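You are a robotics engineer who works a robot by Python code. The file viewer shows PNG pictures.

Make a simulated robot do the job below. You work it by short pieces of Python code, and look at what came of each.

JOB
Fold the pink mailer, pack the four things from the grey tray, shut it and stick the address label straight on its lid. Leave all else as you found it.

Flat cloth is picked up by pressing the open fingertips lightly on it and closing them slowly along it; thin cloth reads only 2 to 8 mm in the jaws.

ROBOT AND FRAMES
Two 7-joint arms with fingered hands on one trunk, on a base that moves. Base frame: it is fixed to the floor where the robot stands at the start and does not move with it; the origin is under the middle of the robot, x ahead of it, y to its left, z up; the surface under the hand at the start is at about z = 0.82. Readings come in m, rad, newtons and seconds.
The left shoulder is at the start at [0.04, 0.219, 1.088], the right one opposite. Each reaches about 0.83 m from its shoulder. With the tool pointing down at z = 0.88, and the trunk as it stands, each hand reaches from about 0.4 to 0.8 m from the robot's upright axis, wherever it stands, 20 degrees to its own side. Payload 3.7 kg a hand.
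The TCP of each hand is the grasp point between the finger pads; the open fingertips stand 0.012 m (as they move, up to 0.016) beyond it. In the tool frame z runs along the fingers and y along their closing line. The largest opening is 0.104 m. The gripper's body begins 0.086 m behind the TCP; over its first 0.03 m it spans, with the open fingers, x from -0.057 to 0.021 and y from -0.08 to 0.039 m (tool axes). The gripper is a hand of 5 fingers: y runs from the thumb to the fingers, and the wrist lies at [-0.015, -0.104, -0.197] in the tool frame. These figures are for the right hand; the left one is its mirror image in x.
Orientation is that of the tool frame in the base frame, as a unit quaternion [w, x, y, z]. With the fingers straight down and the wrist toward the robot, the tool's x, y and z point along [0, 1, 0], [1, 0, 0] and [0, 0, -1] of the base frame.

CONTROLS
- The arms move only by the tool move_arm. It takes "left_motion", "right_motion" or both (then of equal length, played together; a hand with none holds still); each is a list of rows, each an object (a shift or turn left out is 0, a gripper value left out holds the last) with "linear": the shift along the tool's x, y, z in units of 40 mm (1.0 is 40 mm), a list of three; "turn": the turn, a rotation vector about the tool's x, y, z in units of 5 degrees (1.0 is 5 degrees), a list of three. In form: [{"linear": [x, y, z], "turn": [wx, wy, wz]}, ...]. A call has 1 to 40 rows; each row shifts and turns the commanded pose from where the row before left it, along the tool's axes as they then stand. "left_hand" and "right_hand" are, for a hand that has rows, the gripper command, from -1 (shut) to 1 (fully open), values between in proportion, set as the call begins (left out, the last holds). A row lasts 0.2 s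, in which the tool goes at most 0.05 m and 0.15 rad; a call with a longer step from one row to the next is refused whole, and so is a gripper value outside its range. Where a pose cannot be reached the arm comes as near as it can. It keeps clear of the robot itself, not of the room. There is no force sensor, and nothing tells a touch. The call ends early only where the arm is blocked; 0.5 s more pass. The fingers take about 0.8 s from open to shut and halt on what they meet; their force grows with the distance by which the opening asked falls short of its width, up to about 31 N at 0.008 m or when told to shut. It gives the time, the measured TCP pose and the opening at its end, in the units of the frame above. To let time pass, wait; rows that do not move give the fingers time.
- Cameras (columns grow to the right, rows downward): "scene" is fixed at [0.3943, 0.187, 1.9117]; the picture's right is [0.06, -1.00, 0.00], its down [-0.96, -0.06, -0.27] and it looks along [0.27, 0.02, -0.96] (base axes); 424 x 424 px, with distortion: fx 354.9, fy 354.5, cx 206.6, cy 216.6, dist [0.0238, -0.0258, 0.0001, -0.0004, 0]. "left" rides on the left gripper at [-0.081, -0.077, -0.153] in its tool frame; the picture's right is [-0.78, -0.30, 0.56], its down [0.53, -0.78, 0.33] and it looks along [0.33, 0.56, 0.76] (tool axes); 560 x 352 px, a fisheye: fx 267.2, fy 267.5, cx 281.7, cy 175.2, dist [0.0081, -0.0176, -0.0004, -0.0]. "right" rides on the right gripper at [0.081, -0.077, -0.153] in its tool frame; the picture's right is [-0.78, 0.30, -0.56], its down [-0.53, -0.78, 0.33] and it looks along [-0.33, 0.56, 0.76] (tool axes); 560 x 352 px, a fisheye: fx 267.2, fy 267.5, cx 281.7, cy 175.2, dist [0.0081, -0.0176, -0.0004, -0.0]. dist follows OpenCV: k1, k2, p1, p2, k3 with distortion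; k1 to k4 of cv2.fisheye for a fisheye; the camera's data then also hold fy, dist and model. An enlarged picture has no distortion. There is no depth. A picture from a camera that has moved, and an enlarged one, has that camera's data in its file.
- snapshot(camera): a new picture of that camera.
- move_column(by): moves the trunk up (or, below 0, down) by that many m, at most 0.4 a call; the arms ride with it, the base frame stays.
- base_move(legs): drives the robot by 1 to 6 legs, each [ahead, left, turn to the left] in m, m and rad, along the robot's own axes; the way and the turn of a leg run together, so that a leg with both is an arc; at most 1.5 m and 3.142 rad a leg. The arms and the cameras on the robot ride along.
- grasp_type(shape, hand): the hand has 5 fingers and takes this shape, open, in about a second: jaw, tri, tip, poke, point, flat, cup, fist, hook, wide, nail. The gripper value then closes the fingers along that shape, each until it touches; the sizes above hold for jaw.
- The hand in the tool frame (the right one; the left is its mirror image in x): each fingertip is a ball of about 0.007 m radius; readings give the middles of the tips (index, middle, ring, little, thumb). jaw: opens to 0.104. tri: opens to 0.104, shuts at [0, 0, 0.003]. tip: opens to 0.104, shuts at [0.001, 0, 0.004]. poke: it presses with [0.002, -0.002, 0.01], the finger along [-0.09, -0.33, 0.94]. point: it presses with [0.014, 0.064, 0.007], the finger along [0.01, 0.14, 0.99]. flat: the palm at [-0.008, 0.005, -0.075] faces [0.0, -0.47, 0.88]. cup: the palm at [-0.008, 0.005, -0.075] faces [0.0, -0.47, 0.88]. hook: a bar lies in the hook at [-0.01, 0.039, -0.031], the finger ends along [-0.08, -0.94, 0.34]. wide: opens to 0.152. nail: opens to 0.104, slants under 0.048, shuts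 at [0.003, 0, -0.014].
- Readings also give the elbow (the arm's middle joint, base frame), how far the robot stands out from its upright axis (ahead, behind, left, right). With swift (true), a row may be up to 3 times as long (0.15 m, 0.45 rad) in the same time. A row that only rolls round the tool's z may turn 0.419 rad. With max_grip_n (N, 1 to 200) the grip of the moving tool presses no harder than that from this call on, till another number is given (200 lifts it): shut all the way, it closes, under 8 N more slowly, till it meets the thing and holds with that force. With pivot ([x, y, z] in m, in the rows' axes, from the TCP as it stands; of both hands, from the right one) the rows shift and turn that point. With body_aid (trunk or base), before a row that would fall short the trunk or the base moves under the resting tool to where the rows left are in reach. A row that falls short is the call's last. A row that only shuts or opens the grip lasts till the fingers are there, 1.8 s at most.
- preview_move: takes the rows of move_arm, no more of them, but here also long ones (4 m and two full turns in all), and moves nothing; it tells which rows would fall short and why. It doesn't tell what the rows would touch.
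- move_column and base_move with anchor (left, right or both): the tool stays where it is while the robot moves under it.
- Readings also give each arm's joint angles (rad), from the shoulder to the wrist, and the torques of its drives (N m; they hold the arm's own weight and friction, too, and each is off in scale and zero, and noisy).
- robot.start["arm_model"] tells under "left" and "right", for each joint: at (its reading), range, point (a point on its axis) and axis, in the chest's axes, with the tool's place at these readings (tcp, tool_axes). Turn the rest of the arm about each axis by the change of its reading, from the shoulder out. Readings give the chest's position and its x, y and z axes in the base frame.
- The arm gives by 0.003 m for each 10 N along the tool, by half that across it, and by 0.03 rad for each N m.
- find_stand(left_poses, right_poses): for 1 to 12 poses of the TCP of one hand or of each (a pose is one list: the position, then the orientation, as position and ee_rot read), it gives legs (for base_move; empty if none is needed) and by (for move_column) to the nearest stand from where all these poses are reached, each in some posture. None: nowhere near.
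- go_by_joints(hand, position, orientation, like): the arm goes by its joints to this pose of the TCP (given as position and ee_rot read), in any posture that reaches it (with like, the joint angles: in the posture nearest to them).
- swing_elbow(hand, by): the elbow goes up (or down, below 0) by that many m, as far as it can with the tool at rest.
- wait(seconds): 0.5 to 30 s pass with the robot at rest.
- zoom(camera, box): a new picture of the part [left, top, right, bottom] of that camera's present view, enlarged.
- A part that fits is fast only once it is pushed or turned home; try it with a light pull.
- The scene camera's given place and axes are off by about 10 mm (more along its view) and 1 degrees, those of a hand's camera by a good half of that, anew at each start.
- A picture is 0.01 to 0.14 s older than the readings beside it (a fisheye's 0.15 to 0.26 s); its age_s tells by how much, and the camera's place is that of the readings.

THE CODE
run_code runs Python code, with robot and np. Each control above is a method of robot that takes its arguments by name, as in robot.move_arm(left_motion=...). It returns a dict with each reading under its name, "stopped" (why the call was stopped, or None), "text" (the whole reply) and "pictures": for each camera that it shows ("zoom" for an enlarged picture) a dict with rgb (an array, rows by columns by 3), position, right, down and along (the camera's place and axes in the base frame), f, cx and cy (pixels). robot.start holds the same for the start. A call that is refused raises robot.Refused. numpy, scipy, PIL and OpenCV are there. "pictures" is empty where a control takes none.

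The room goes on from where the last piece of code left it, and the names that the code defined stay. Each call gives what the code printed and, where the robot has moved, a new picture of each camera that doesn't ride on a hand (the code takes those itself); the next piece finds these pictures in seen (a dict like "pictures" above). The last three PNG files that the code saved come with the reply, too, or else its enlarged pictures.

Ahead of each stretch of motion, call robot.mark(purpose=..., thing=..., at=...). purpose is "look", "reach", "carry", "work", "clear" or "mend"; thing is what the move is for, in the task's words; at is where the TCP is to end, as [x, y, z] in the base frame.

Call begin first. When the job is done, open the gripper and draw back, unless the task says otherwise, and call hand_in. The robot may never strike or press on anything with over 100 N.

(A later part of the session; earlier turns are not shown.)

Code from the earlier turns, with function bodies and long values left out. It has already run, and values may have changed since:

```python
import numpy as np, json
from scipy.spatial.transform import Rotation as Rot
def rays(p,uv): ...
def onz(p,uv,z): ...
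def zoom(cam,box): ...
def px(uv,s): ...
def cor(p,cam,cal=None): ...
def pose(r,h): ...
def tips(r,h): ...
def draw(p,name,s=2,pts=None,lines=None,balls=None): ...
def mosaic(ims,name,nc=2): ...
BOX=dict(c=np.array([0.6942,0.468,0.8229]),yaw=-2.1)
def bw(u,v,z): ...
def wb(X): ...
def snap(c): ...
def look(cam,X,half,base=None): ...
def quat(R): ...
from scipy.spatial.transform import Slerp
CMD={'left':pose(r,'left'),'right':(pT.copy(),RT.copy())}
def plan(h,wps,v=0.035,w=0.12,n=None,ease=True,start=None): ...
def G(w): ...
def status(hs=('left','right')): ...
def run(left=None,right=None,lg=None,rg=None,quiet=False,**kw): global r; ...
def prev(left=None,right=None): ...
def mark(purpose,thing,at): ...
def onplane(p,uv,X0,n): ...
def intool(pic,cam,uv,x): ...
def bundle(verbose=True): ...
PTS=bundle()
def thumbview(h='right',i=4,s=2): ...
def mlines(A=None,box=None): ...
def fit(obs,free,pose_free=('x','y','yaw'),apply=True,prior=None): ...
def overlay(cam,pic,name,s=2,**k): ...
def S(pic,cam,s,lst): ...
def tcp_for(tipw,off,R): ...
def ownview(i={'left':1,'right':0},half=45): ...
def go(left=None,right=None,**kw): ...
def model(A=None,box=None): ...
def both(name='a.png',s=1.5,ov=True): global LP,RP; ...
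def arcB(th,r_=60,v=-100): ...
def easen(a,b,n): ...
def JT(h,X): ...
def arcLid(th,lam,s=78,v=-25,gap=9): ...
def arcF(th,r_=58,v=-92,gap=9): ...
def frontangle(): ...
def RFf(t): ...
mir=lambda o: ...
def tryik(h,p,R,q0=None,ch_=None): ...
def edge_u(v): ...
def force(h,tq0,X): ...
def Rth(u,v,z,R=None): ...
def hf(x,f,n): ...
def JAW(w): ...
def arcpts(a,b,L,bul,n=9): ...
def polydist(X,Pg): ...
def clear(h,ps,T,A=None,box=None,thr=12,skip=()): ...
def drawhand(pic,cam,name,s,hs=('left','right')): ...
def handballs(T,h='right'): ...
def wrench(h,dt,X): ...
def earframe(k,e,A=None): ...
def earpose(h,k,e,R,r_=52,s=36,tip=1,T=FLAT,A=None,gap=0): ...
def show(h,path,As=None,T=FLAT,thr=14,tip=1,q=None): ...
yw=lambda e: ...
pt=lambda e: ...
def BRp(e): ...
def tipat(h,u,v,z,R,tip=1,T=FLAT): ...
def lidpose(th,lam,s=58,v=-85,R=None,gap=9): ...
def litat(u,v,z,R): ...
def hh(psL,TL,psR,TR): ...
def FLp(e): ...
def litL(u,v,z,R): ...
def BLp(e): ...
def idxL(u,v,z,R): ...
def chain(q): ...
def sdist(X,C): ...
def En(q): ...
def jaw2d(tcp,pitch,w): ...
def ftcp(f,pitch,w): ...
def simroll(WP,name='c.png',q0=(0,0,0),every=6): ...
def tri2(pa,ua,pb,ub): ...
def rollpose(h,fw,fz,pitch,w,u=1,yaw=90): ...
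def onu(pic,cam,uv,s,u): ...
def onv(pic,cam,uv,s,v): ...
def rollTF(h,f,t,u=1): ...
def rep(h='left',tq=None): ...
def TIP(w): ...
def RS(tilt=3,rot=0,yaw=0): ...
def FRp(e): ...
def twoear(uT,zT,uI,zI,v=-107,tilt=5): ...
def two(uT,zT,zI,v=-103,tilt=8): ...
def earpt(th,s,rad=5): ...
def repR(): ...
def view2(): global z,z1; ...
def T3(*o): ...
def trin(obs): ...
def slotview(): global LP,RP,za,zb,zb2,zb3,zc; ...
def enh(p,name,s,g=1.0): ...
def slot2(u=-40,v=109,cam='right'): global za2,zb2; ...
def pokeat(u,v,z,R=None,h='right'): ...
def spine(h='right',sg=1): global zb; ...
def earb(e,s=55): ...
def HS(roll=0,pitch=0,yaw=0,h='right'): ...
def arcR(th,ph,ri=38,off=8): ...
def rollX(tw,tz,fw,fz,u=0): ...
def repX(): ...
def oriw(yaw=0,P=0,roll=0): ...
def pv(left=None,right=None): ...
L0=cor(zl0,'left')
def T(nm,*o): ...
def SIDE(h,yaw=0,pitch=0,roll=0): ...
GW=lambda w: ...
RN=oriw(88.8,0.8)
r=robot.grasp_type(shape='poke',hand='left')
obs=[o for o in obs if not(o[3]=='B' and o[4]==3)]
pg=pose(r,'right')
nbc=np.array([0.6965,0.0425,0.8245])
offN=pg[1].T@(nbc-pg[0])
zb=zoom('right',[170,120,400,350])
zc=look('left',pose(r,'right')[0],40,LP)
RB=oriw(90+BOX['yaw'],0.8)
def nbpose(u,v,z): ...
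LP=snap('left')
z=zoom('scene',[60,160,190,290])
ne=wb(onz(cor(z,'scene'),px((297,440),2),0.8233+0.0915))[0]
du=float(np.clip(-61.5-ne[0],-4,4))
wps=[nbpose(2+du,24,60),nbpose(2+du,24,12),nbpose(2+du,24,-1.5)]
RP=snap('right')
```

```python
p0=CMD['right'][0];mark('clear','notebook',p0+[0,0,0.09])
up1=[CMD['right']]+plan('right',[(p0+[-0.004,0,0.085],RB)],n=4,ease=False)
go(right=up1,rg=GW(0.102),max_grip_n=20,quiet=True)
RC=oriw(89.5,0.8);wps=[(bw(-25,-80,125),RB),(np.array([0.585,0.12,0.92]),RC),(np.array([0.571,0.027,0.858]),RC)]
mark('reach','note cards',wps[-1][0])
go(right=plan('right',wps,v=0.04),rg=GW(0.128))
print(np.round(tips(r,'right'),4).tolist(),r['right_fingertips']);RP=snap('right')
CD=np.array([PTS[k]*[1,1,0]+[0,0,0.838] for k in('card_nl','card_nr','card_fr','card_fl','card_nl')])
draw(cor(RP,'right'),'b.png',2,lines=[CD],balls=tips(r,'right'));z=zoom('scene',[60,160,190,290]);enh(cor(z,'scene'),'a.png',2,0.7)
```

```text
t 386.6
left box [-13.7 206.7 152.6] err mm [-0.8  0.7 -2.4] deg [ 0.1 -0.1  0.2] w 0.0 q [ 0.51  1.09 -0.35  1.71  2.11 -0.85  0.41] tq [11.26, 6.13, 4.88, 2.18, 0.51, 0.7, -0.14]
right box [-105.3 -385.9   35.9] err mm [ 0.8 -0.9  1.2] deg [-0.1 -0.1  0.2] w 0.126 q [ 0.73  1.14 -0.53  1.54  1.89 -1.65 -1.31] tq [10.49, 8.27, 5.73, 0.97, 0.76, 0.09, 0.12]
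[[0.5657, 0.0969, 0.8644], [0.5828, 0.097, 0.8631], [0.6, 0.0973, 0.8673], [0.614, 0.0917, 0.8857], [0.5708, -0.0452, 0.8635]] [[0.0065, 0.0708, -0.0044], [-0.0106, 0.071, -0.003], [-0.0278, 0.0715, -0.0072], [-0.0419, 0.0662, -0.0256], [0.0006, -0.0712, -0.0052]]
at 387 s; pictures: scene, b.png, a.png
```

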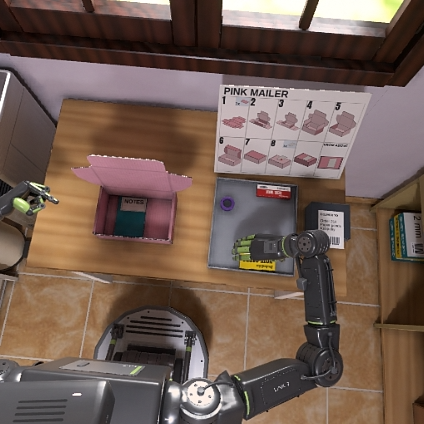

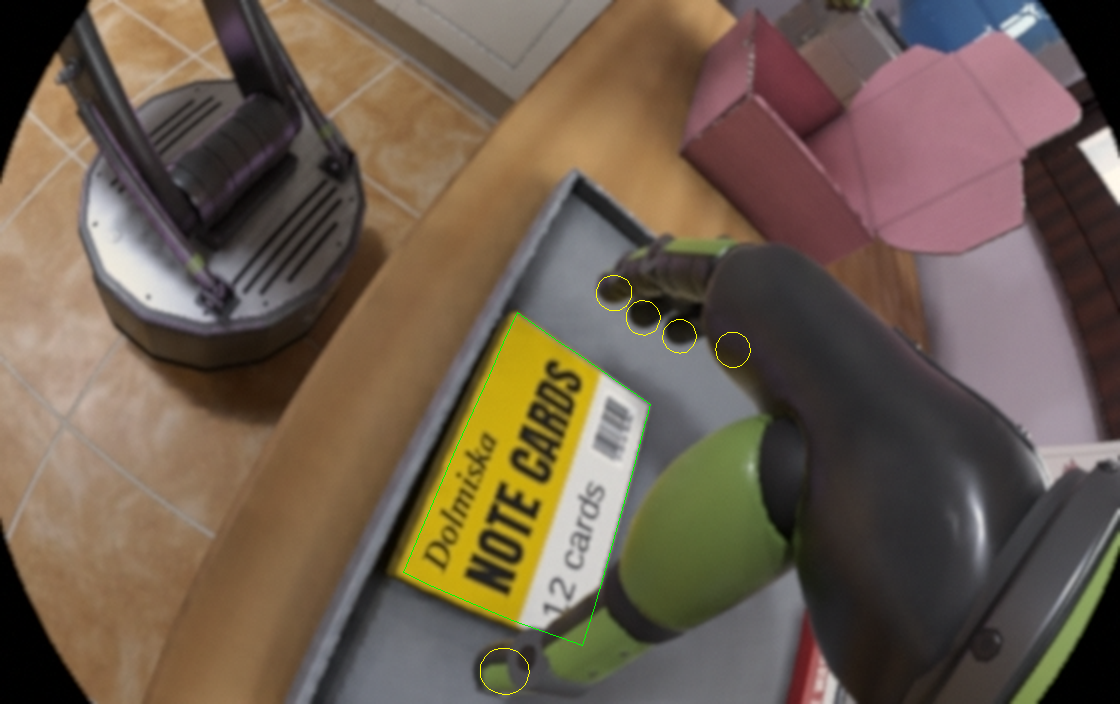

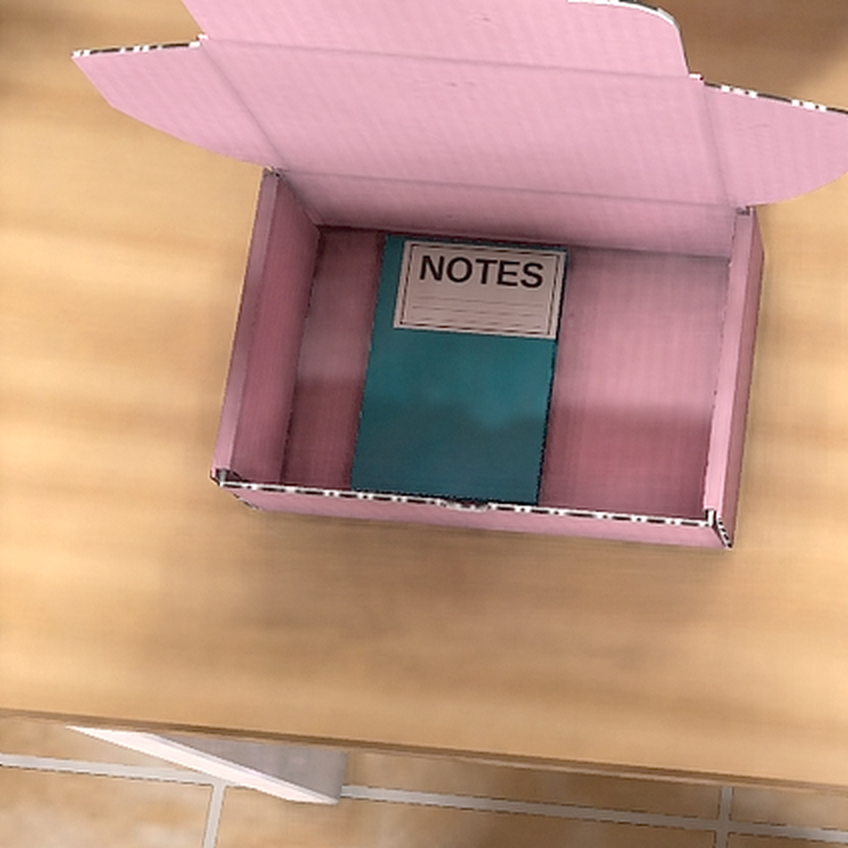

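```python
ps=(np.array([0.5705,0.028,0.8335]),RC)
go(right=plan('right',[ps],n=3),quiet=True);print(np.round(tips(r,'right'),4).tolist())
go(right=[ps]*5,rg=-1)
print(np.round(tips(r,'right'),4).tolist());zb=zoom('right',[170,120,400,350]);draw(cor(zb,'right'),'b.png',1.5)
```

```text
[[0.5666, 0.0983, 0.8401], [0.5837, 0.0984, 0.8388], [0.6009, 0.0987, 0.843], [0.615, 0.0931, 0.8613], [0.5717, -0.0438, 0.8392]]
t 390.1
left box [-14.1 207.  152.7] err mm [-1.2  1.  -2.3] deg [-0.   0.   0.1] w 0.0 q [ 0.51  1.09 -0.35  1.71  2.11 -0.85  0.41] tq [11.01, 6.02, 4.5, 2.01, 0.57, 0.69, -0.11]
right box [-104.4 -386.1   14. ] err mm [ 2.2 -2.   3.8] deg [-0.5 -0.2  0.3] w 0.0967 q [ 0.69  1.13 -0.54  1.53  1.87 -1.61 -1.34] tq [8.55, 7.74, 3.99, 1.61, 0.58, 0.21, 0.17]
[[0.5671, 0.0831, 0.8351], [0.5839, 0.0815, 0.833], [0.6004, 0.0816, 0.8374], [0.6158, 0.0789, 0.8552], [0.5719, -0.0364, 0.8373]]
at 390 s; pictures: scene, b.png
```

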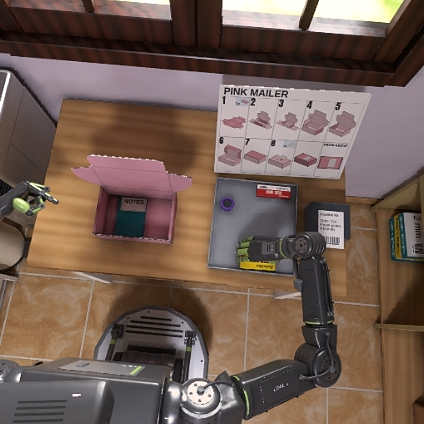

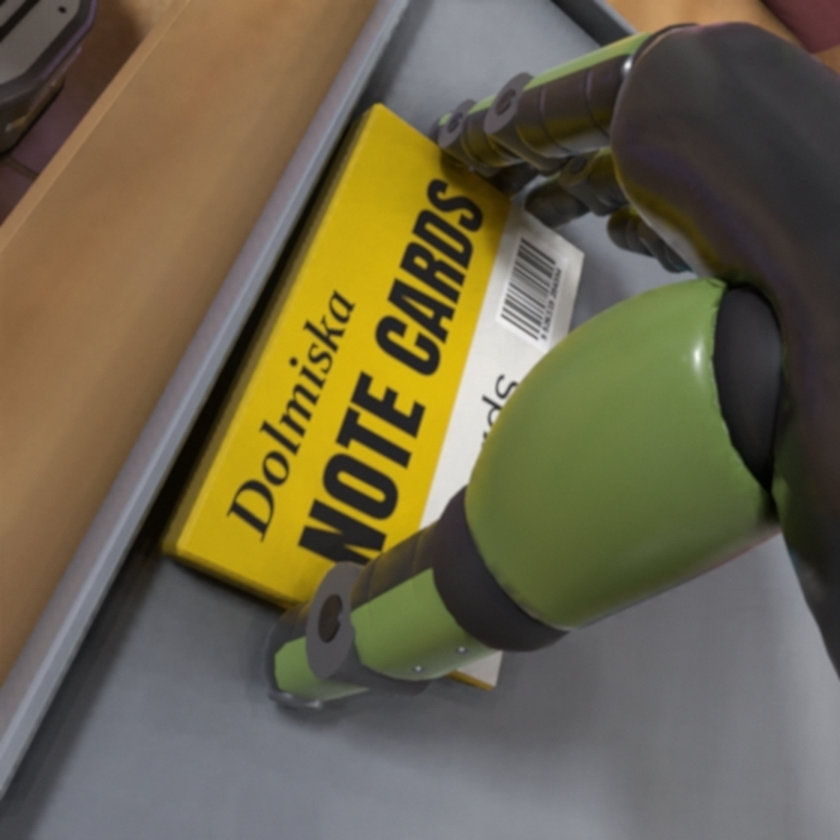

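```python
pg=pose(r,'right');cdc=np.array([0.5775,0.0235,0.8245]);offC=pg[1].T@(cdc-pg[0])
mark('carry','note cards',bw(0,24,25))
go(right=plan('right',[(np.array([0.572,0.028,0.844]),RC),(np.array([0.582,0.04,0.878]),RC)],v=0.014,n=5))
print(np.round(tips(r,'right'),4).tolist());zb=zoom('right',[170,120,400,350]);LP=snap('left');zc=look('left',pose(r,'right')[0],40,LP)
mosaic([draw(cor(zb,'right'),'b.png',1.25),draw(cor(zc,'left'),'b.png',1.25)],'b.png',2)
```

```text
t 391.5
left box [-13.7 206.9 152.7] err mm [-0.8  0.9 -2.3] deg [-0.  -0.   0.3] w 0.0 q [ 0.51  1.09 -0.35  1.71  2.11 -0.85  0.41] tq [10.84, 6.29, 4.52, 1.93, 0.57, 0.72, -0.17]
right box [ -95.4 -371.8   56. ] err mm [ 0.  -0.   1.3] deg [-0.1  0.   0.2] w 0.1025 q [ 0.82  1.11 -0.56  1.54  1.89 -1.68 -1.25] tq [11.25, 7.33, 6.06, 1.54, 0.71, 0.21, 0.17]
[[0.5765, 0.0973, 0.8775], [0.593, 0.0973, 0.8759], [0.609, 0.0956, 0.8809], [0.6253, 0.0928, 0.8973], [0.5811, -0.0223, 0.879]]
at 391 s; pictures: scene, b.png
```

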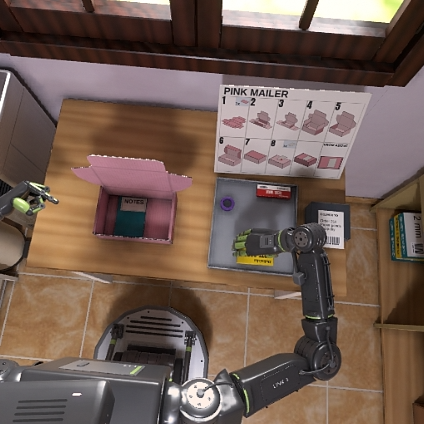

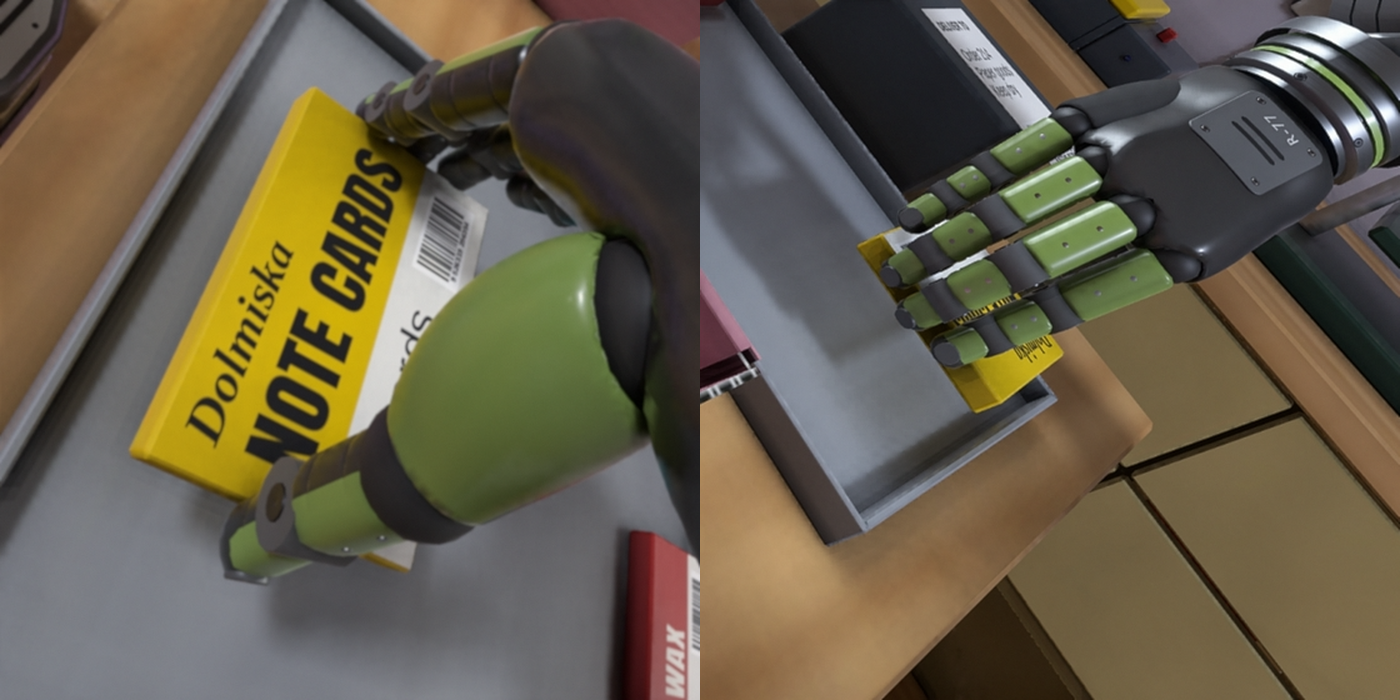

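```python
def cdpose(u,v,z): return (bw(u,v,z)-RB@offC,RB)
wps=[(np.array([0.62,0.14,0.925]),RC),cdpose(-15,-100,103),cdpose(-1,14,98),cdpose(1,23,60),cdpose(1,23,22)]
P1=plan('right',wps,v=0.038);P1+=plan('right',[cdpose(1,23,8.5)],start=P1[-1],n=2)
go(right=P1)
print(np.round(wb(tips(r,'right')),1).tolist());RP=snap('right');enh(cor(RP,'right'),'b.png',1.5,0.7)
```

```text
t 395.6
left box [-12.7 207.9 153. ] err mm [ 0.2  1.8 -2. ] deg [-0.  -0.   0.3] w 0.0 q [ 0.51  1.09 -0.35  1.72  2.11 -0.85  0.41] tq [11.64, 5.81, 4.31, 1.8, 0.5, 0.69, -0.21]
right box [-2.6 26.7 23.9] err mm [1.2 1.4 2.6] deg [-0.2 -0.3  0.1] w 0.1025 q [ 1.12  0.18 -0.96  1.27  1.39 -1.37 -0.7 ] tq [15.29, -0.71, 3.92, 2.04, 0.17, 0.37, 0.03]
[[-8.4, 83.4, 21.0], [8.2, 82.7, 19.2], [25.4, 83.0, 24.6], [40.3, 79.8, 42.1], [-0.8, -35.3, 23.9]]
at 396 s; pictures: scene, b.png
```

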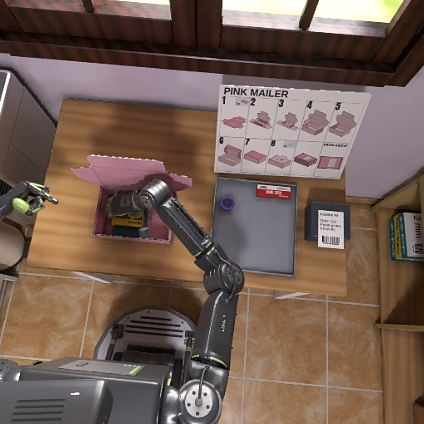

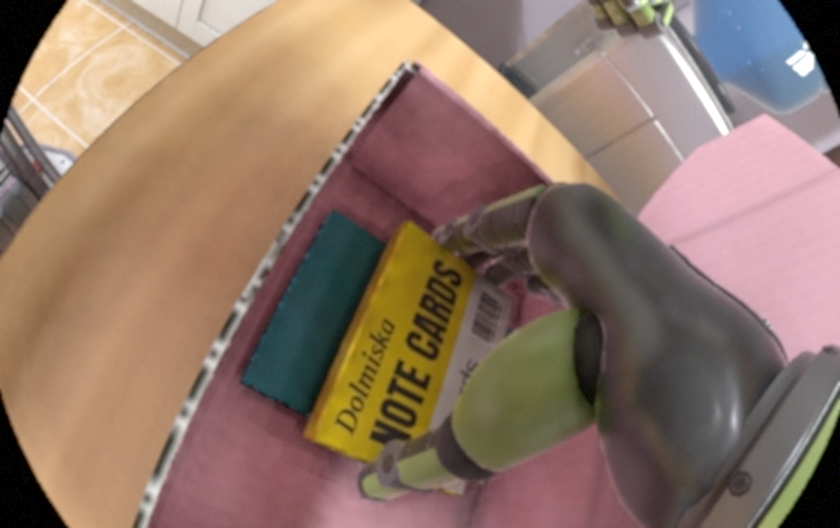

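```python
p0=CMD['right'][0];mark('clear','note cards',p0+[0,0,0.08])
go(right=[CMD['right']]+plan('right',[(p0+[-0.004,-0.002,0.072],RB)],n=3,ease=False),rg=GW(0.119),quiet=True)
RT=oriw(-1,0.8,-12);sl=Slerp([0,1],Rot.from_matrix([RB,RT]))
tp=np.array([0.744,0.128,0.8245])
wps=[(bw(-25,-70,135),sl(0.12).as_matrix()),(np.array([0.675,0.20,0.945]),sl(0.6).as_matrix()),(np.array([0.744,0.131,0.866]),RT)]
P1=plan('right',wps,v=0.04,w=0.14)
for ps in P1[::2]: print(np.round(wb(ps[0])),clear('right',ps,JAW(0.062),thr=15))
mark('reach','tape roll',wps[-1][0])
go(right=P1,rg=GW(0.062))
print(np.round(tips(r,'right'),4).tolist(),r['right_fingertips']);RP=snap('right')
t=np.linspace(0,2*np.pi,25);ring=np.c_[tp[0]+0.0225*np.cos(t),tp[1]+0.0225*np.sin(t),0*t+0.840]
draw(cor(RP,'right'),'b.png',2,lines=[ring],balls=tips(r,'right'));z=zoom('scene',[60,160,190,290]);enh(cor(z,'scene'),'a.png',2,0.7)
```

```text
[-10.  13.  99.] 
[-22. -37. 127.] 
[-24. -96. 135.] 
[ -19. -149.  131.] 
[ -10. -193.  125.] 
[   3. -229.  113.] 
[  32. -258.   80.] 
[  59. -274.   49.] 
t 402.3
left box [-12.2 207.5 153.2] err mm [ 0.7  1.4 -1.8] deg [0.  0.1 0.1] w 0.0 q [ 0.51  1.09 -0.35  1.71  2.11 -0.85  0.42] tq [11.23, 6.17, 4.67, 1.7, 0.53, 0.75, -0.1]
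right box [  63.5 -276.3   43. ] err mm [-0.9  0.8  0.3] deg [-0.2  0.2  0.1] w 0.0612 q [ 1.05  0.7  -0.91  1.69  0.62 -1.52  0.62] tq [15.24, 2.8, 6.02, 1.96, -0.78, 0.36, 0.24]
[[0.7817, 0.1366, 0.8614], [0.7808, 0.119, 0.8651], [0.7822, 0.1032, 0.8728], [0.782, 0.0919, 0.8876], [0.7043, 0.1323, 0.8633]] [[0.0064, 0.0385, 0.004], [-0.0116, 0.0379, 0.0041], [-0.0286, 0.0396, -0.0001], [-0.0428, 0.0397, -0.0121], [0.0004, -0.0388, 0.0026]]
at 402 s; pictures: scene, b.png, a.png
```

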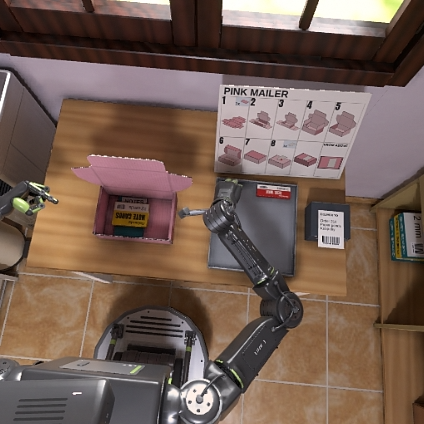

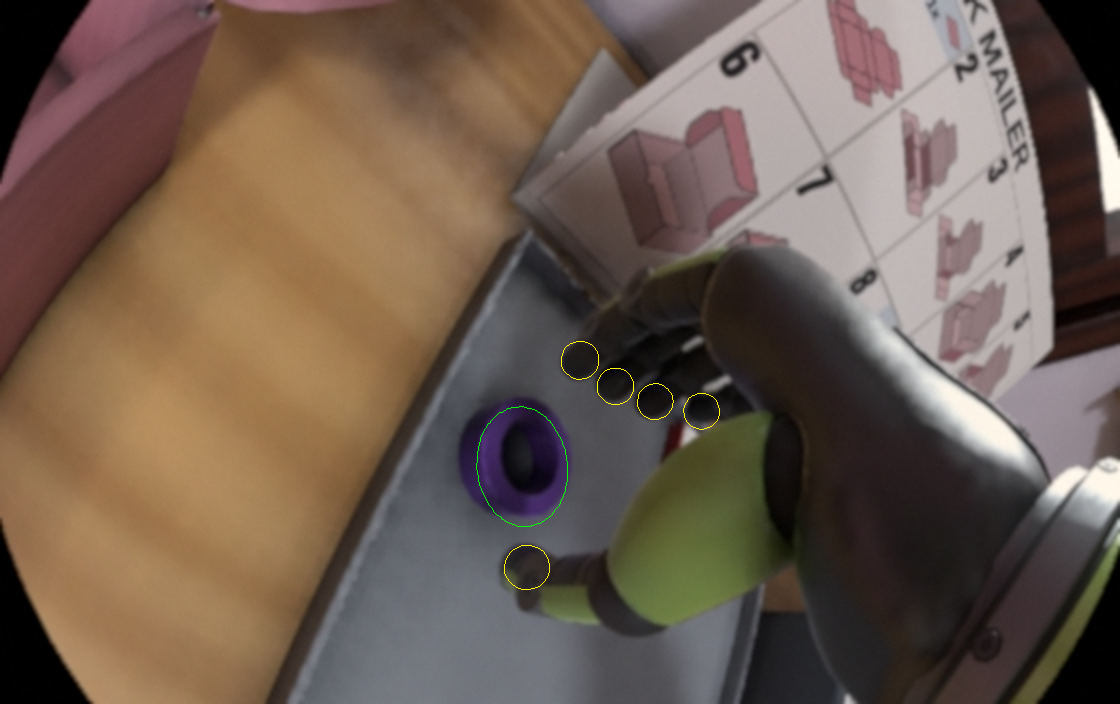

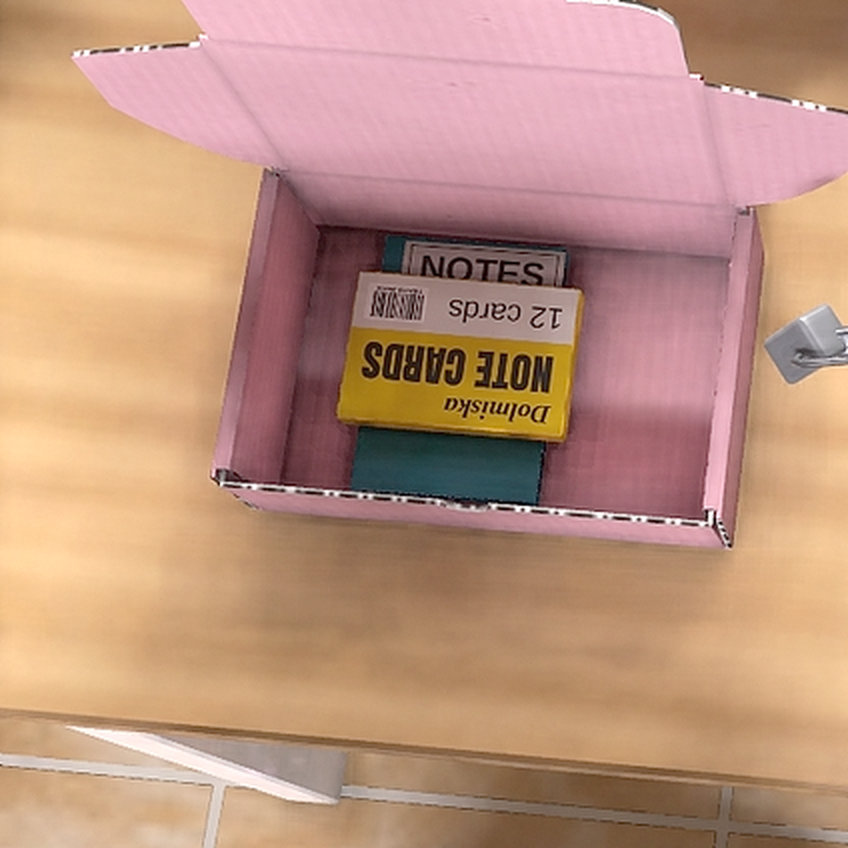

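```python
ps=(np.array([0.7478,0.1295,0.8385]),RT)
go(right=plan('right',[ps],n=3),quiet=True)
go(right=[ps]*4,rg=-1,max_grip_n=12)
print(np.round(tips(r,'right'),4).tolist());zb=zoom('right',[190,140,380,330]);draw(cor(zb,'right'),'b.png',1.25)
```

```text
t 405.1
left box [-13.  208.8 153.6] err mm [-0.   2.7 -1.4] deg [0.  0.1 0.1] w 0.0 q [ 0.51  1.09 -0.35  1.71  2.11 -0.85  0.42] tq [11.13, 6.0, 4.97, 2.06, 0.53, 0.7, -0.14]
right box [  67.9 -278.2   15.2] err mm [-0.4  0.3  0. ] deg [-0.1  0.1  0.1] w 0.0371 q [ 1.    0.7  -0.92  1.66  0.58 -1.46  0.62] tq [14.47, 3.42, 5.48, 2.29, -0.58, 0.43, 0.19]
[[0.7718, 0.1345, 0.8337], [0.7728, 0.1182, 0.8379], [0.7668, 0.1026, 0.8451], [0.7668, 0.0904, 0.8594], [0.7197, 0.1301, 0.8353]]
at 405 s; pictures: scene, b.png
```

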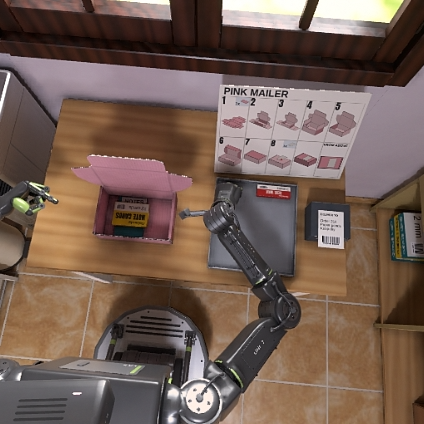

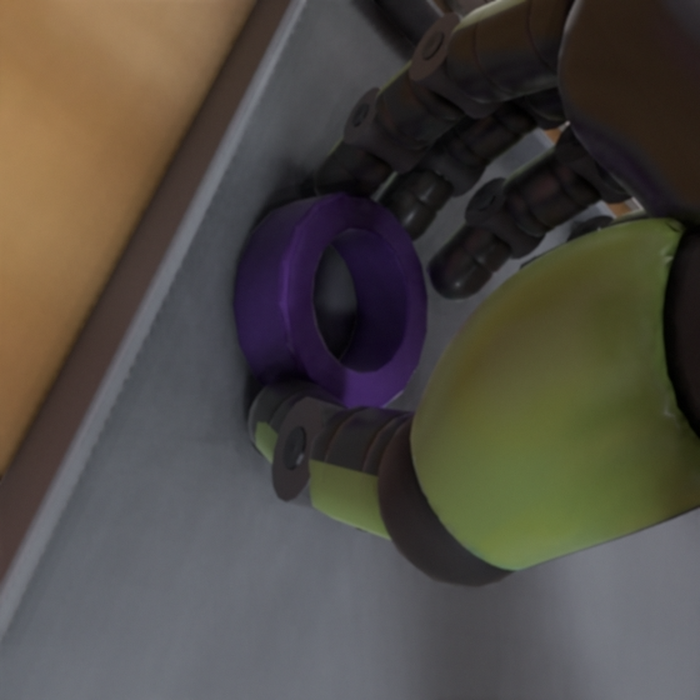

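```python
pg=pose(r,'right');offT=pg[1].T@(np.array([0.7458,0.127,0.8245])-pg[0])
RT2=oriw(BOX['yaw'],0.8,-12)
def tppose(u,v,z): return (bw(u,v,z)-RT2@offT,RT2)
wps=[(np.array([0.742,0.131,0.87]),RT),(np.array([0.695,0.19,0.925]),RT),tppose(-5,-115,102),tppose(1,-62,92),tppose(2,-60,50),tppose(2,-60,10)]
P1=plan('right',wps,v=0.035);P1+=plan('right',[tppose(2,-60,-0.8)],start=P1[-1],n=2)
for ps in P1[::2]: print(np.round(wb(ps[0])),clear('right',ps,JAW(0.04),thr=10))
mark('carry','tape roll',P1[-1][0])
go(right=P1)
print(np.round(wb(tips(r,'right')),1).tolist());RP=snap('right');enh(cor(RP,'right'),'b.png',1.5,0.7)
```

```text
[  67. -278.   26.] 
[  50. -268.   67.] 
[  15. -221.  101.] 
[   1. -163.  113.] 
[ -3. -96. 115.] 
[  3. -58.  87.] 
[  4. -57.  34.] Ri/litT:7 B/mid:9 lid/mid:9 Rs/lit:10
[  4. -57.  19.] base/idxT:6 Ri/litT:7 B/mid:9
t 408.7
left box [-12.9 209.2 153.4] err mm [ 0.1  3.1 -1.6] deg [0.  0.1 0.1] w 0.0 q [ 0.51  1.09 -0.35  1.71  2.1  -0.85  0.42] tq [11.5, 6.18, 4.62, 2.03, 0.58, 0.69, -0.08]
right box [  3.3 -56.   12.4] err mm [-0.3  1.2 -0.8] deg [-0.1  0.2  0.6] w 0.0356 q [ 1.25  0.28 -1.36  1.72  0.58 -1.72  1.18] tq [15.03, 0.24, 5.8, 1.43, -0.92, 0.1, 0.19]
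[[27.6, -50.7, 7.6], [29.0, -67.0, 11.8], [23.3, -82.7, 19.0], [23.7, -94.9, 33.3], [-24.6, -55.6, 8.4]]
at 409 s; pictures: scene, b.png
```

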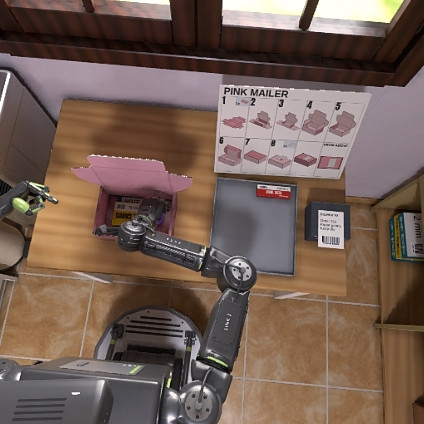

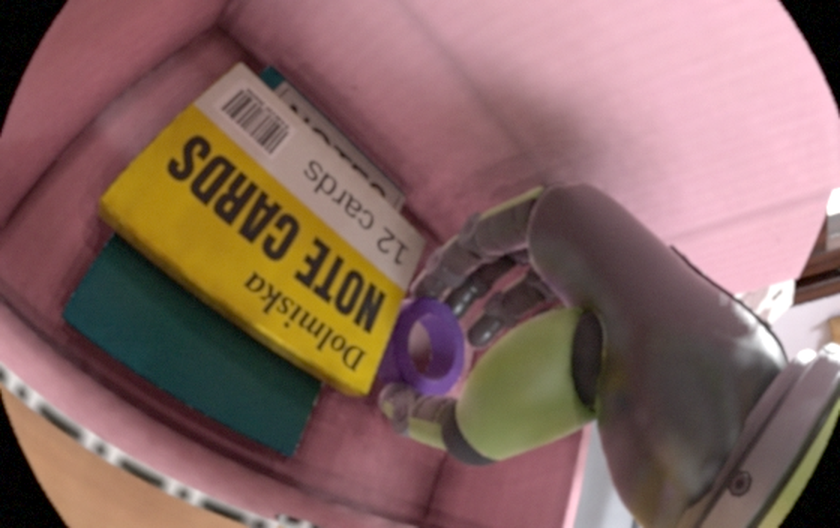

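```python
p0=CMD['right'][0];mark('clear','tape roll',p0+[0,0,0.08])
go(right=[CMD['right']]+plan('right',[(p0+[-0.003,0.003,0.03],RT2),(p0+[-0.008,0.004,0.085],RT2)],n=4,ease=False),rg=GW(0.052),quiet=True)
RW=oriw(-1.8,0.5,0)
wps=[(bw(-12,-130,125),RT2),(np.array([0.715,0.12,0.92]),oriw(-1.8,0.5,-6)),(np.array([0.771,-0.019,0.865]),RW)]
P1=plan('right',wps,v=0.04,w=0.14)
mark('reach','seal wax',wps[-1][0])
go(right=P1,rg=GW(0.058))
print(np.round(tips(r,'right'),4).tolist());RP=snap('right')
WX=np.array([PTS[k]*[1,1,0]+[0,0,0.8375] for k in('wax_nl','wax_nr','wax_fr','wax_fl','wax_nl')])
draw(cor(RP,'right'),'b.png',2,lines=[WX],balls=tips(r,'right'));z=zoom('scene',[60,160,190,290]);enh(cor(z,'scene'),'a.png',2,0.7)
```

```text
t 414.5
left box [-12.8 208.2 153.7] err mm [ 0.1  2.1 -1.3] deg [0.1 0.  0.2] w 0.0 q [ 0.51  1.09 -0.35  1.71  2.11 -0.85  0.42] tq [11.3, 5.84, 4.51, 1.63, 0.53, 0.74, -0.17]
right box [  95.8 -424.9   42.4] err mm [0.9 1.5 0.7] deg [ 0.   0.  -0.1] w 0.0576 q [ 1.26  0.99 -1.15  1.32  1.17 -1.04  0.32] tq [14.67, 3.08, 6.28, 0.84, -0.33, 0.6, 0.19]
[[0.8077, -0.0128, 0.8612], [0.8075, -0.0298, 0.8613], [0.8076, -0.0465, 0.8662], [0.8076, -0.062, 0.8781], [0.7349, -0.016, 0.8627]]
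at 415 s; pictures: scene, b.png, a.png
```

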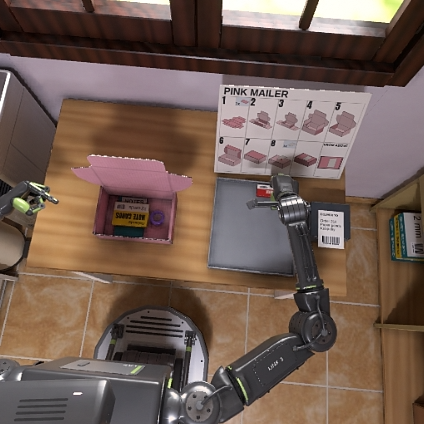

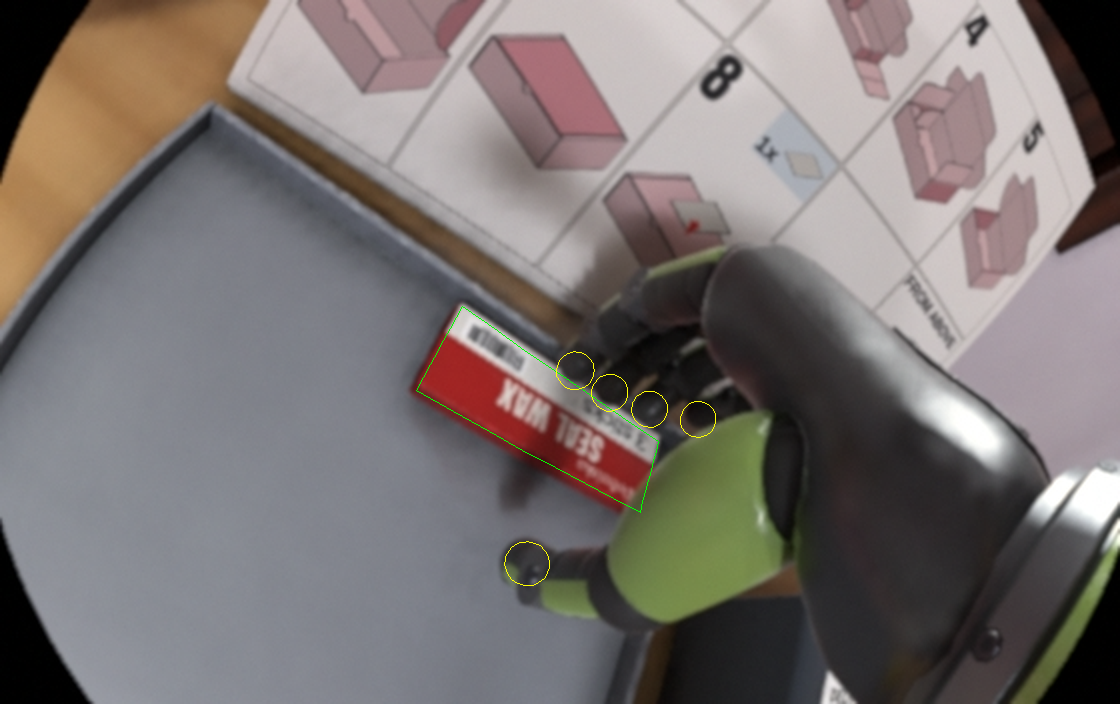

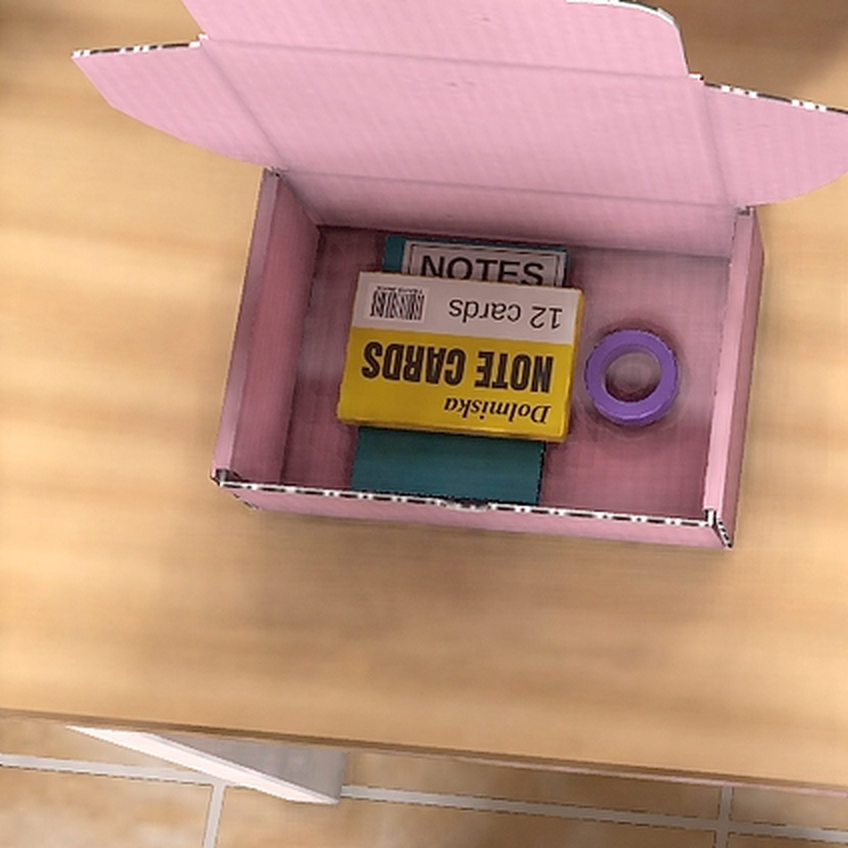

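```python
W=lambda x,z,y=-0.0195:(np.array([x,y,z]),RW)
mark('work','seal wax: slide it off the tray wall',W(0.744,0.846)[0])
P1=plan('right',[W(0.771,0.845)],n=3,ease=False);P1+=plan('right',[W(0.743,0.845)],start=P1[-1],n=4,ease=False);P1+=plan('right',[W(0.746,0.856),W(0.772,0.856)],start=P1[-1],n=4,ease=False)
go(right=P1)
print(np.round(tips(r,'right'),4).tolist());RP=snap('right');draw(cor(RP,'right'),'b.png',2,lines=[WX,WX+[-0.024,0,0]],balls=tips(r,'right'))
```

```text
t 417.2
left box [-12.8 208.2 153.6] err mm [ 0.1  2.1 -1.4] deg [0.1 0.  0.2] w 0.0 q [ 0.51  1.09 -0.35  1.71  2.11 -0.85  0.41] tq [10.26, 6.53, 4.68, 2.4, 0.59, 0.78, -0.16]
right box [  98.1 -424.9   33.6] err mm [2.2 2.  0.9] deg [ 0.1 -0.1 -0.1] w 0.0581 q [ 1.25  0.98 -1.16  1.3   1.17 -1.02  0.32] tq [14.75, 3.53, 6.47, 1.0, -0.32, 0.64, 0.17]
[[0.81, -0.0129, 0.8525], [0.8098, -0.0299, 0.8525], [0.8099, -0.0466, 0.8574], [0.8099, -0.0622, 0.8693], [0.7372, -0.0161, 0.8538]]
at 417 s; pictures: scene, b.png
```

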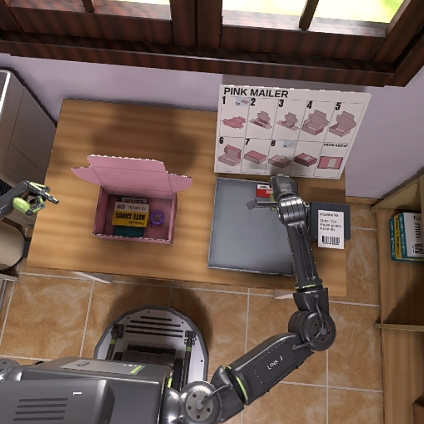

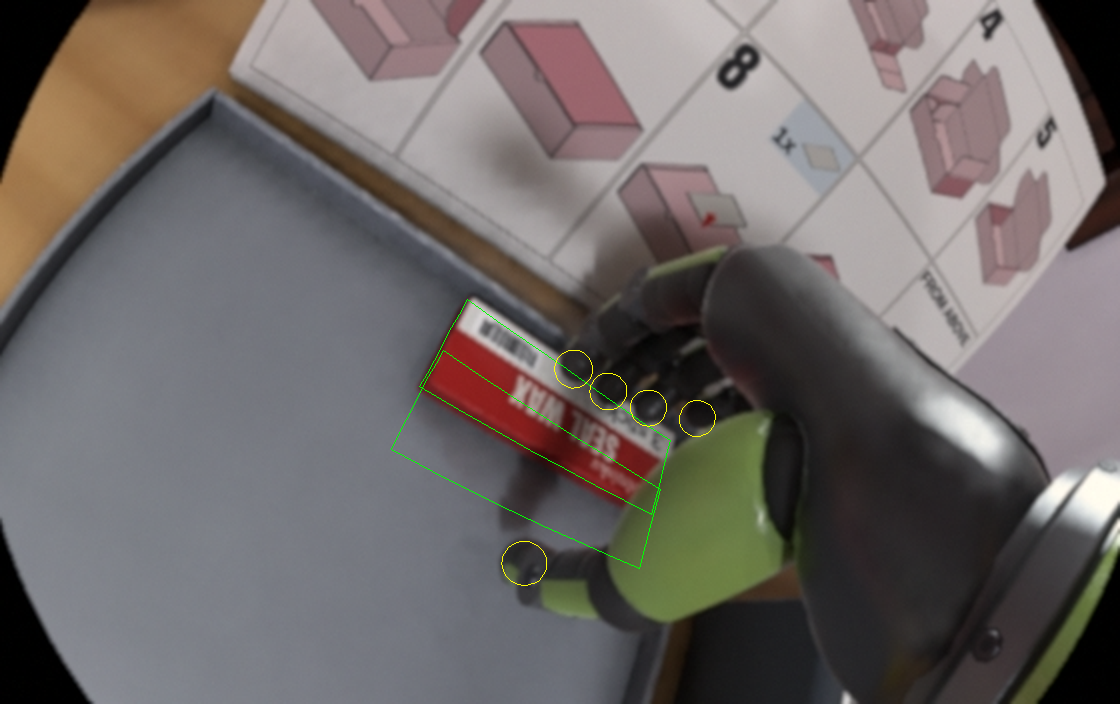

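```python
zb=zoom('right',[195,115,305,225]);ZB=cor(zb,'right');draw(ZB,'a.png',1.6,balls=tips(r,'right'))
z2=zoom('scene',[245,172,295,222]);draw(cor(z2,'scene'),'b.png',2)
```

```text
at 417 s; pictures: a.png, b.png
```

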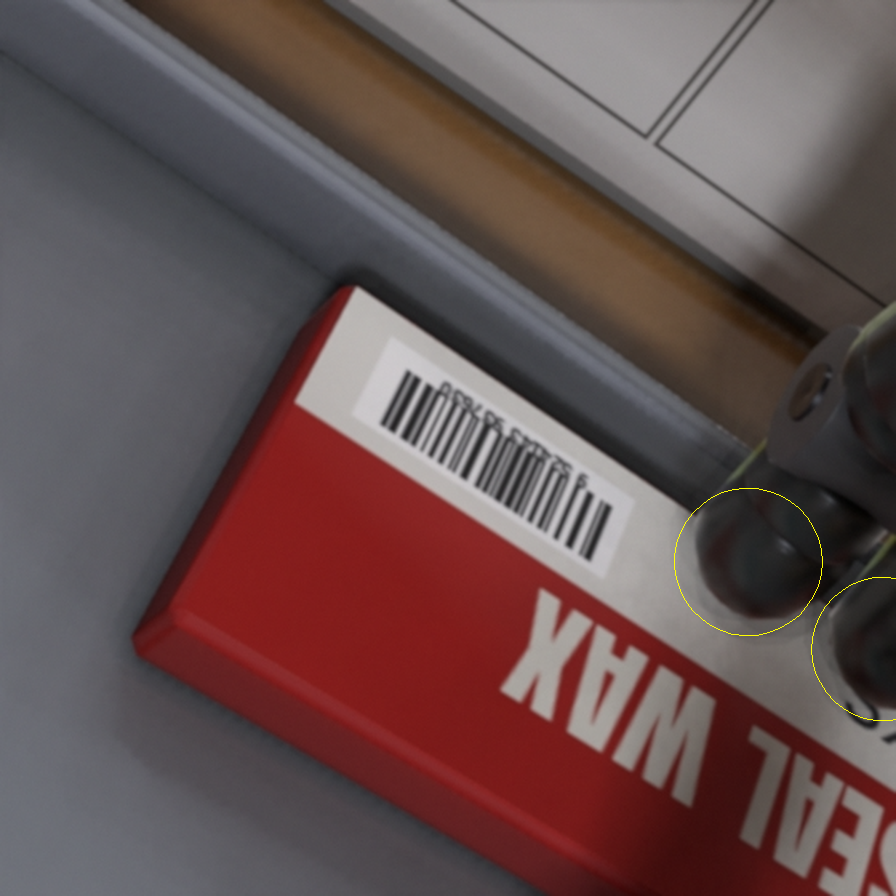

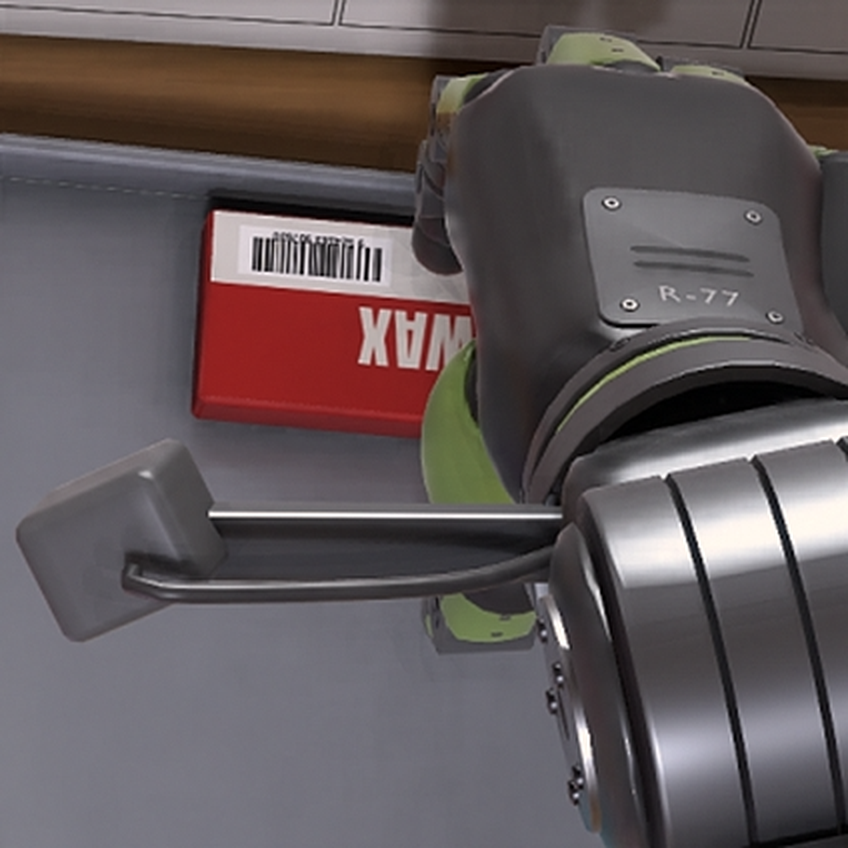

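```python
Z2=cor(z2,'scene')
T('w_nl_top',(ZB,(178,615),1.6),(Z2,(201,395),2),(L0,(925-700,615),1.25));T('w_nl_bot',(ZB,(133,650),1.6),(Z2,(192,414),2),(L0,(947-700,626),1.25));T('w_fl_top',(ZB,(356,286),1.6),(Z2,(214,209),2),(L0,(881-700,660),1.25))
b=onz(ZB,px((133,650),1.6),0.825)[0];o=ZB['position'];d=rays(ZB,px((178,615),1.6))[0];t=((b-o)[:2]@d[:2])/(d[:2]@d[:2]);print('bottom',b,'top',o+t*d)
for zz in(0.834,0.8365):
    print(zz,'far edge',np.round(onz(ZB,px((356,286),1.6),zz),4),np.round(onz(ZB,px((690,510),1.6),zz),4))
print('rim inner',np.round(onz(ZB,px((690,445),1.6),0.838),4),'rim outer',np.round(onz(ZB,px((715,425),1.6),0.838),4),'wall foot',np.round(onz(ZB,px((330,277),1.6),0.825),4),np.round(onz(ZB,px((0,50),1.6),0.825),4))
```

```text
w_nl_top [0.7834 0.0313 0.8361] [0.0014, 0.0013, 0.0003]
w_nl_bot [0.7835 0.0313 0.8245] [0.0015, 0.0014, 0.0002]
w_fl_top [0.8217 0.0298 0.8365] [0.0018, 0.0013, 0.0007]
bottom [0.7845 0.0302 0.825 ] top [0.7845 0.0302 0.8361]
0.834 far edge [[0.8255 0.0282 0.834 ]] [[ 0.8244 -0.014   0.834 ]]
0.8365 far edge [[0.8237 0.0287 0.8365]] [[ 0.8226 -0.0128  0.8365]]
rim inner [[ 0.8286 -0.0098  0.838 ]] rim outer [[ 0.8326 -0.0118  0.838 ]] wall foot [[0.831  0.0291 0.825 ]] [[0.8327 0.0674 0.825 ]]
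at 417 s; pictures: none, as the robot has not moved
```

```python
TQR=np.array(r['right_joint torques'])
mark('mend','seal wax: press on its top',W(0.778,0.84)[0])
go(right=plan('right',[W(0.779,0.850),W(0.779,0.8405)],n=3,ease=False))
print(np.round(tips(r,'right'),4).tolist(),wrench('right',np.array(r['right_joint torques'])-TQR,pose(r,'right')[0]))
zb=zoom('right',[195,115,365,285]);draw(cor(zb,'right'),'a.png',1.4,balls=tips(r,'right'))
```

```text
t 418.2
left box [-13.3 208.7 153.6] err mm [-0.3  2.6 -1.4] deg [0.  0.1 0.1] w 0.0 q [ 0.51  1.09 -0.35  1.71  2.11 -0.86  0.41] tq [11.38, 5.62, 4.56, 1.89, 0.54, 0.61, -0.18]
right box [ 105.6 -426.6   24.1] err mm [2.7 0.2 6.9] deg [-0.2 -1.  -0.3] w 0.058 q [ 1.23  0.96 -1.16  1.26  1.16 -0.98  0.3 ] tq [9.89, 2.75, 3.29, 0.52, -0.1, -0.16, 0.17]
[[0.8176, -0.0148, 0.8435], [0.8161, -0.0316, 0.8457], [0.8173, -0.0485, 0.8486], [0.8171, -0.064, 0.8605], [0.7447, -0.0178, 0.8438]] [-0.71  0.79 -8.41 -0.03 -0.24 -0.09]
at 418 s; pictures: scene, a.png
```

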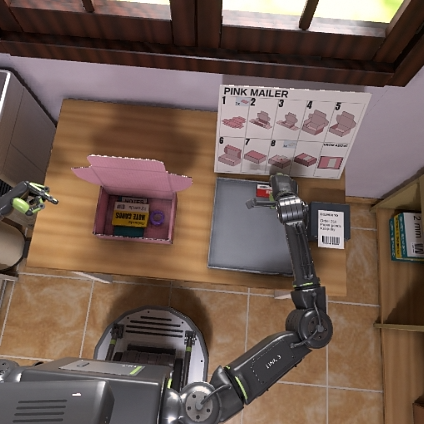

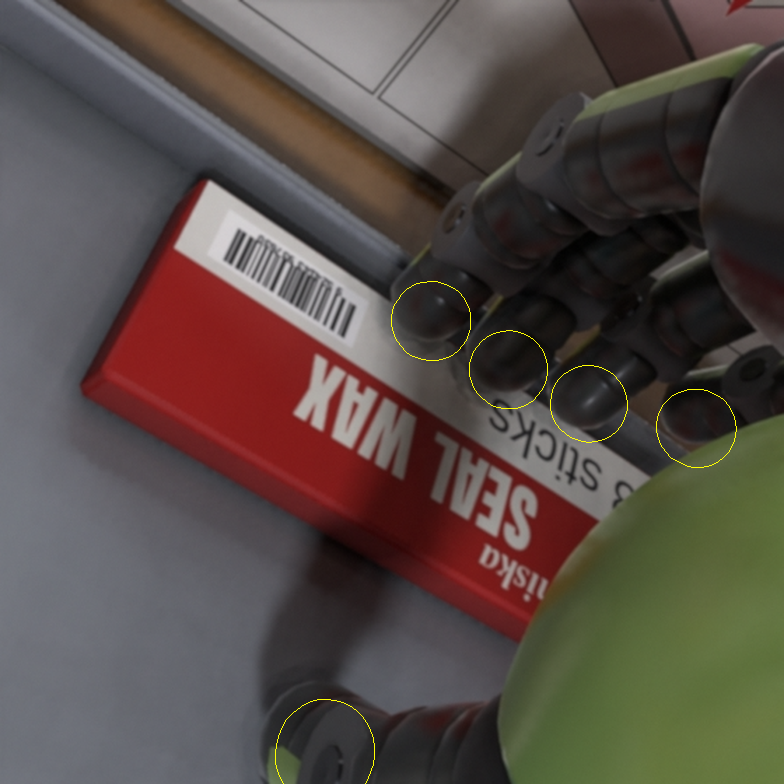

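```python
mark('work','seal wax: slide it off the tray wall',W(0.764,0.84)[0])
go(right=plan('right',[W(0.765,0.8405)],n=3,ease=False))
print(np.round(tips(r,'right'),4).tolist(),wrench('right',np.array(r['right_joint torques'])-TQR,pose(r,'right')[0]))
zb=zoom('right',[195,115,365,285]);draw(cor(zb,'right'),'a.png',1.4,balls=tips(r,'right'),lines=[WX+[0.003,0,-0.0012]])
```

```text
t 419.3
left box [-13.3 208.8 153.7] err mm [-0.3  2.7 -1.3] deg [0.  0.1 0.1] w 0.0 q [ 0.51  1.09 -0.35  1.71  2.11 -0.86  0.41] tq [10.71, 6.48, 4.47, 2.15, 0.49, 0.73, -0.13]
right box [  91.8 -424.    23.8] err mm [2.8 3.1 6.6] deg [-0.  -1.4 -0.1] w 0.0585 q [ 1.21  1.01 -1.16  1.34  1.14 -0.97  0.35] tq [8.7, 3.47, 2.39, -0.25, 0.16, -0.91, 0.09]
[[0.8038, -0.0118, 0.8435], [0.8056, -0.0288, 0.8445], [0.8036, -0.0455, 0.8485], [0.8033, -0.061, 0.8604], [0.7309, -0.0151, 0.8431]] [-0.12 -1.51 -9.43  0.45  0.58  0.28]
at 419 s; pictures: scene, a.png
```

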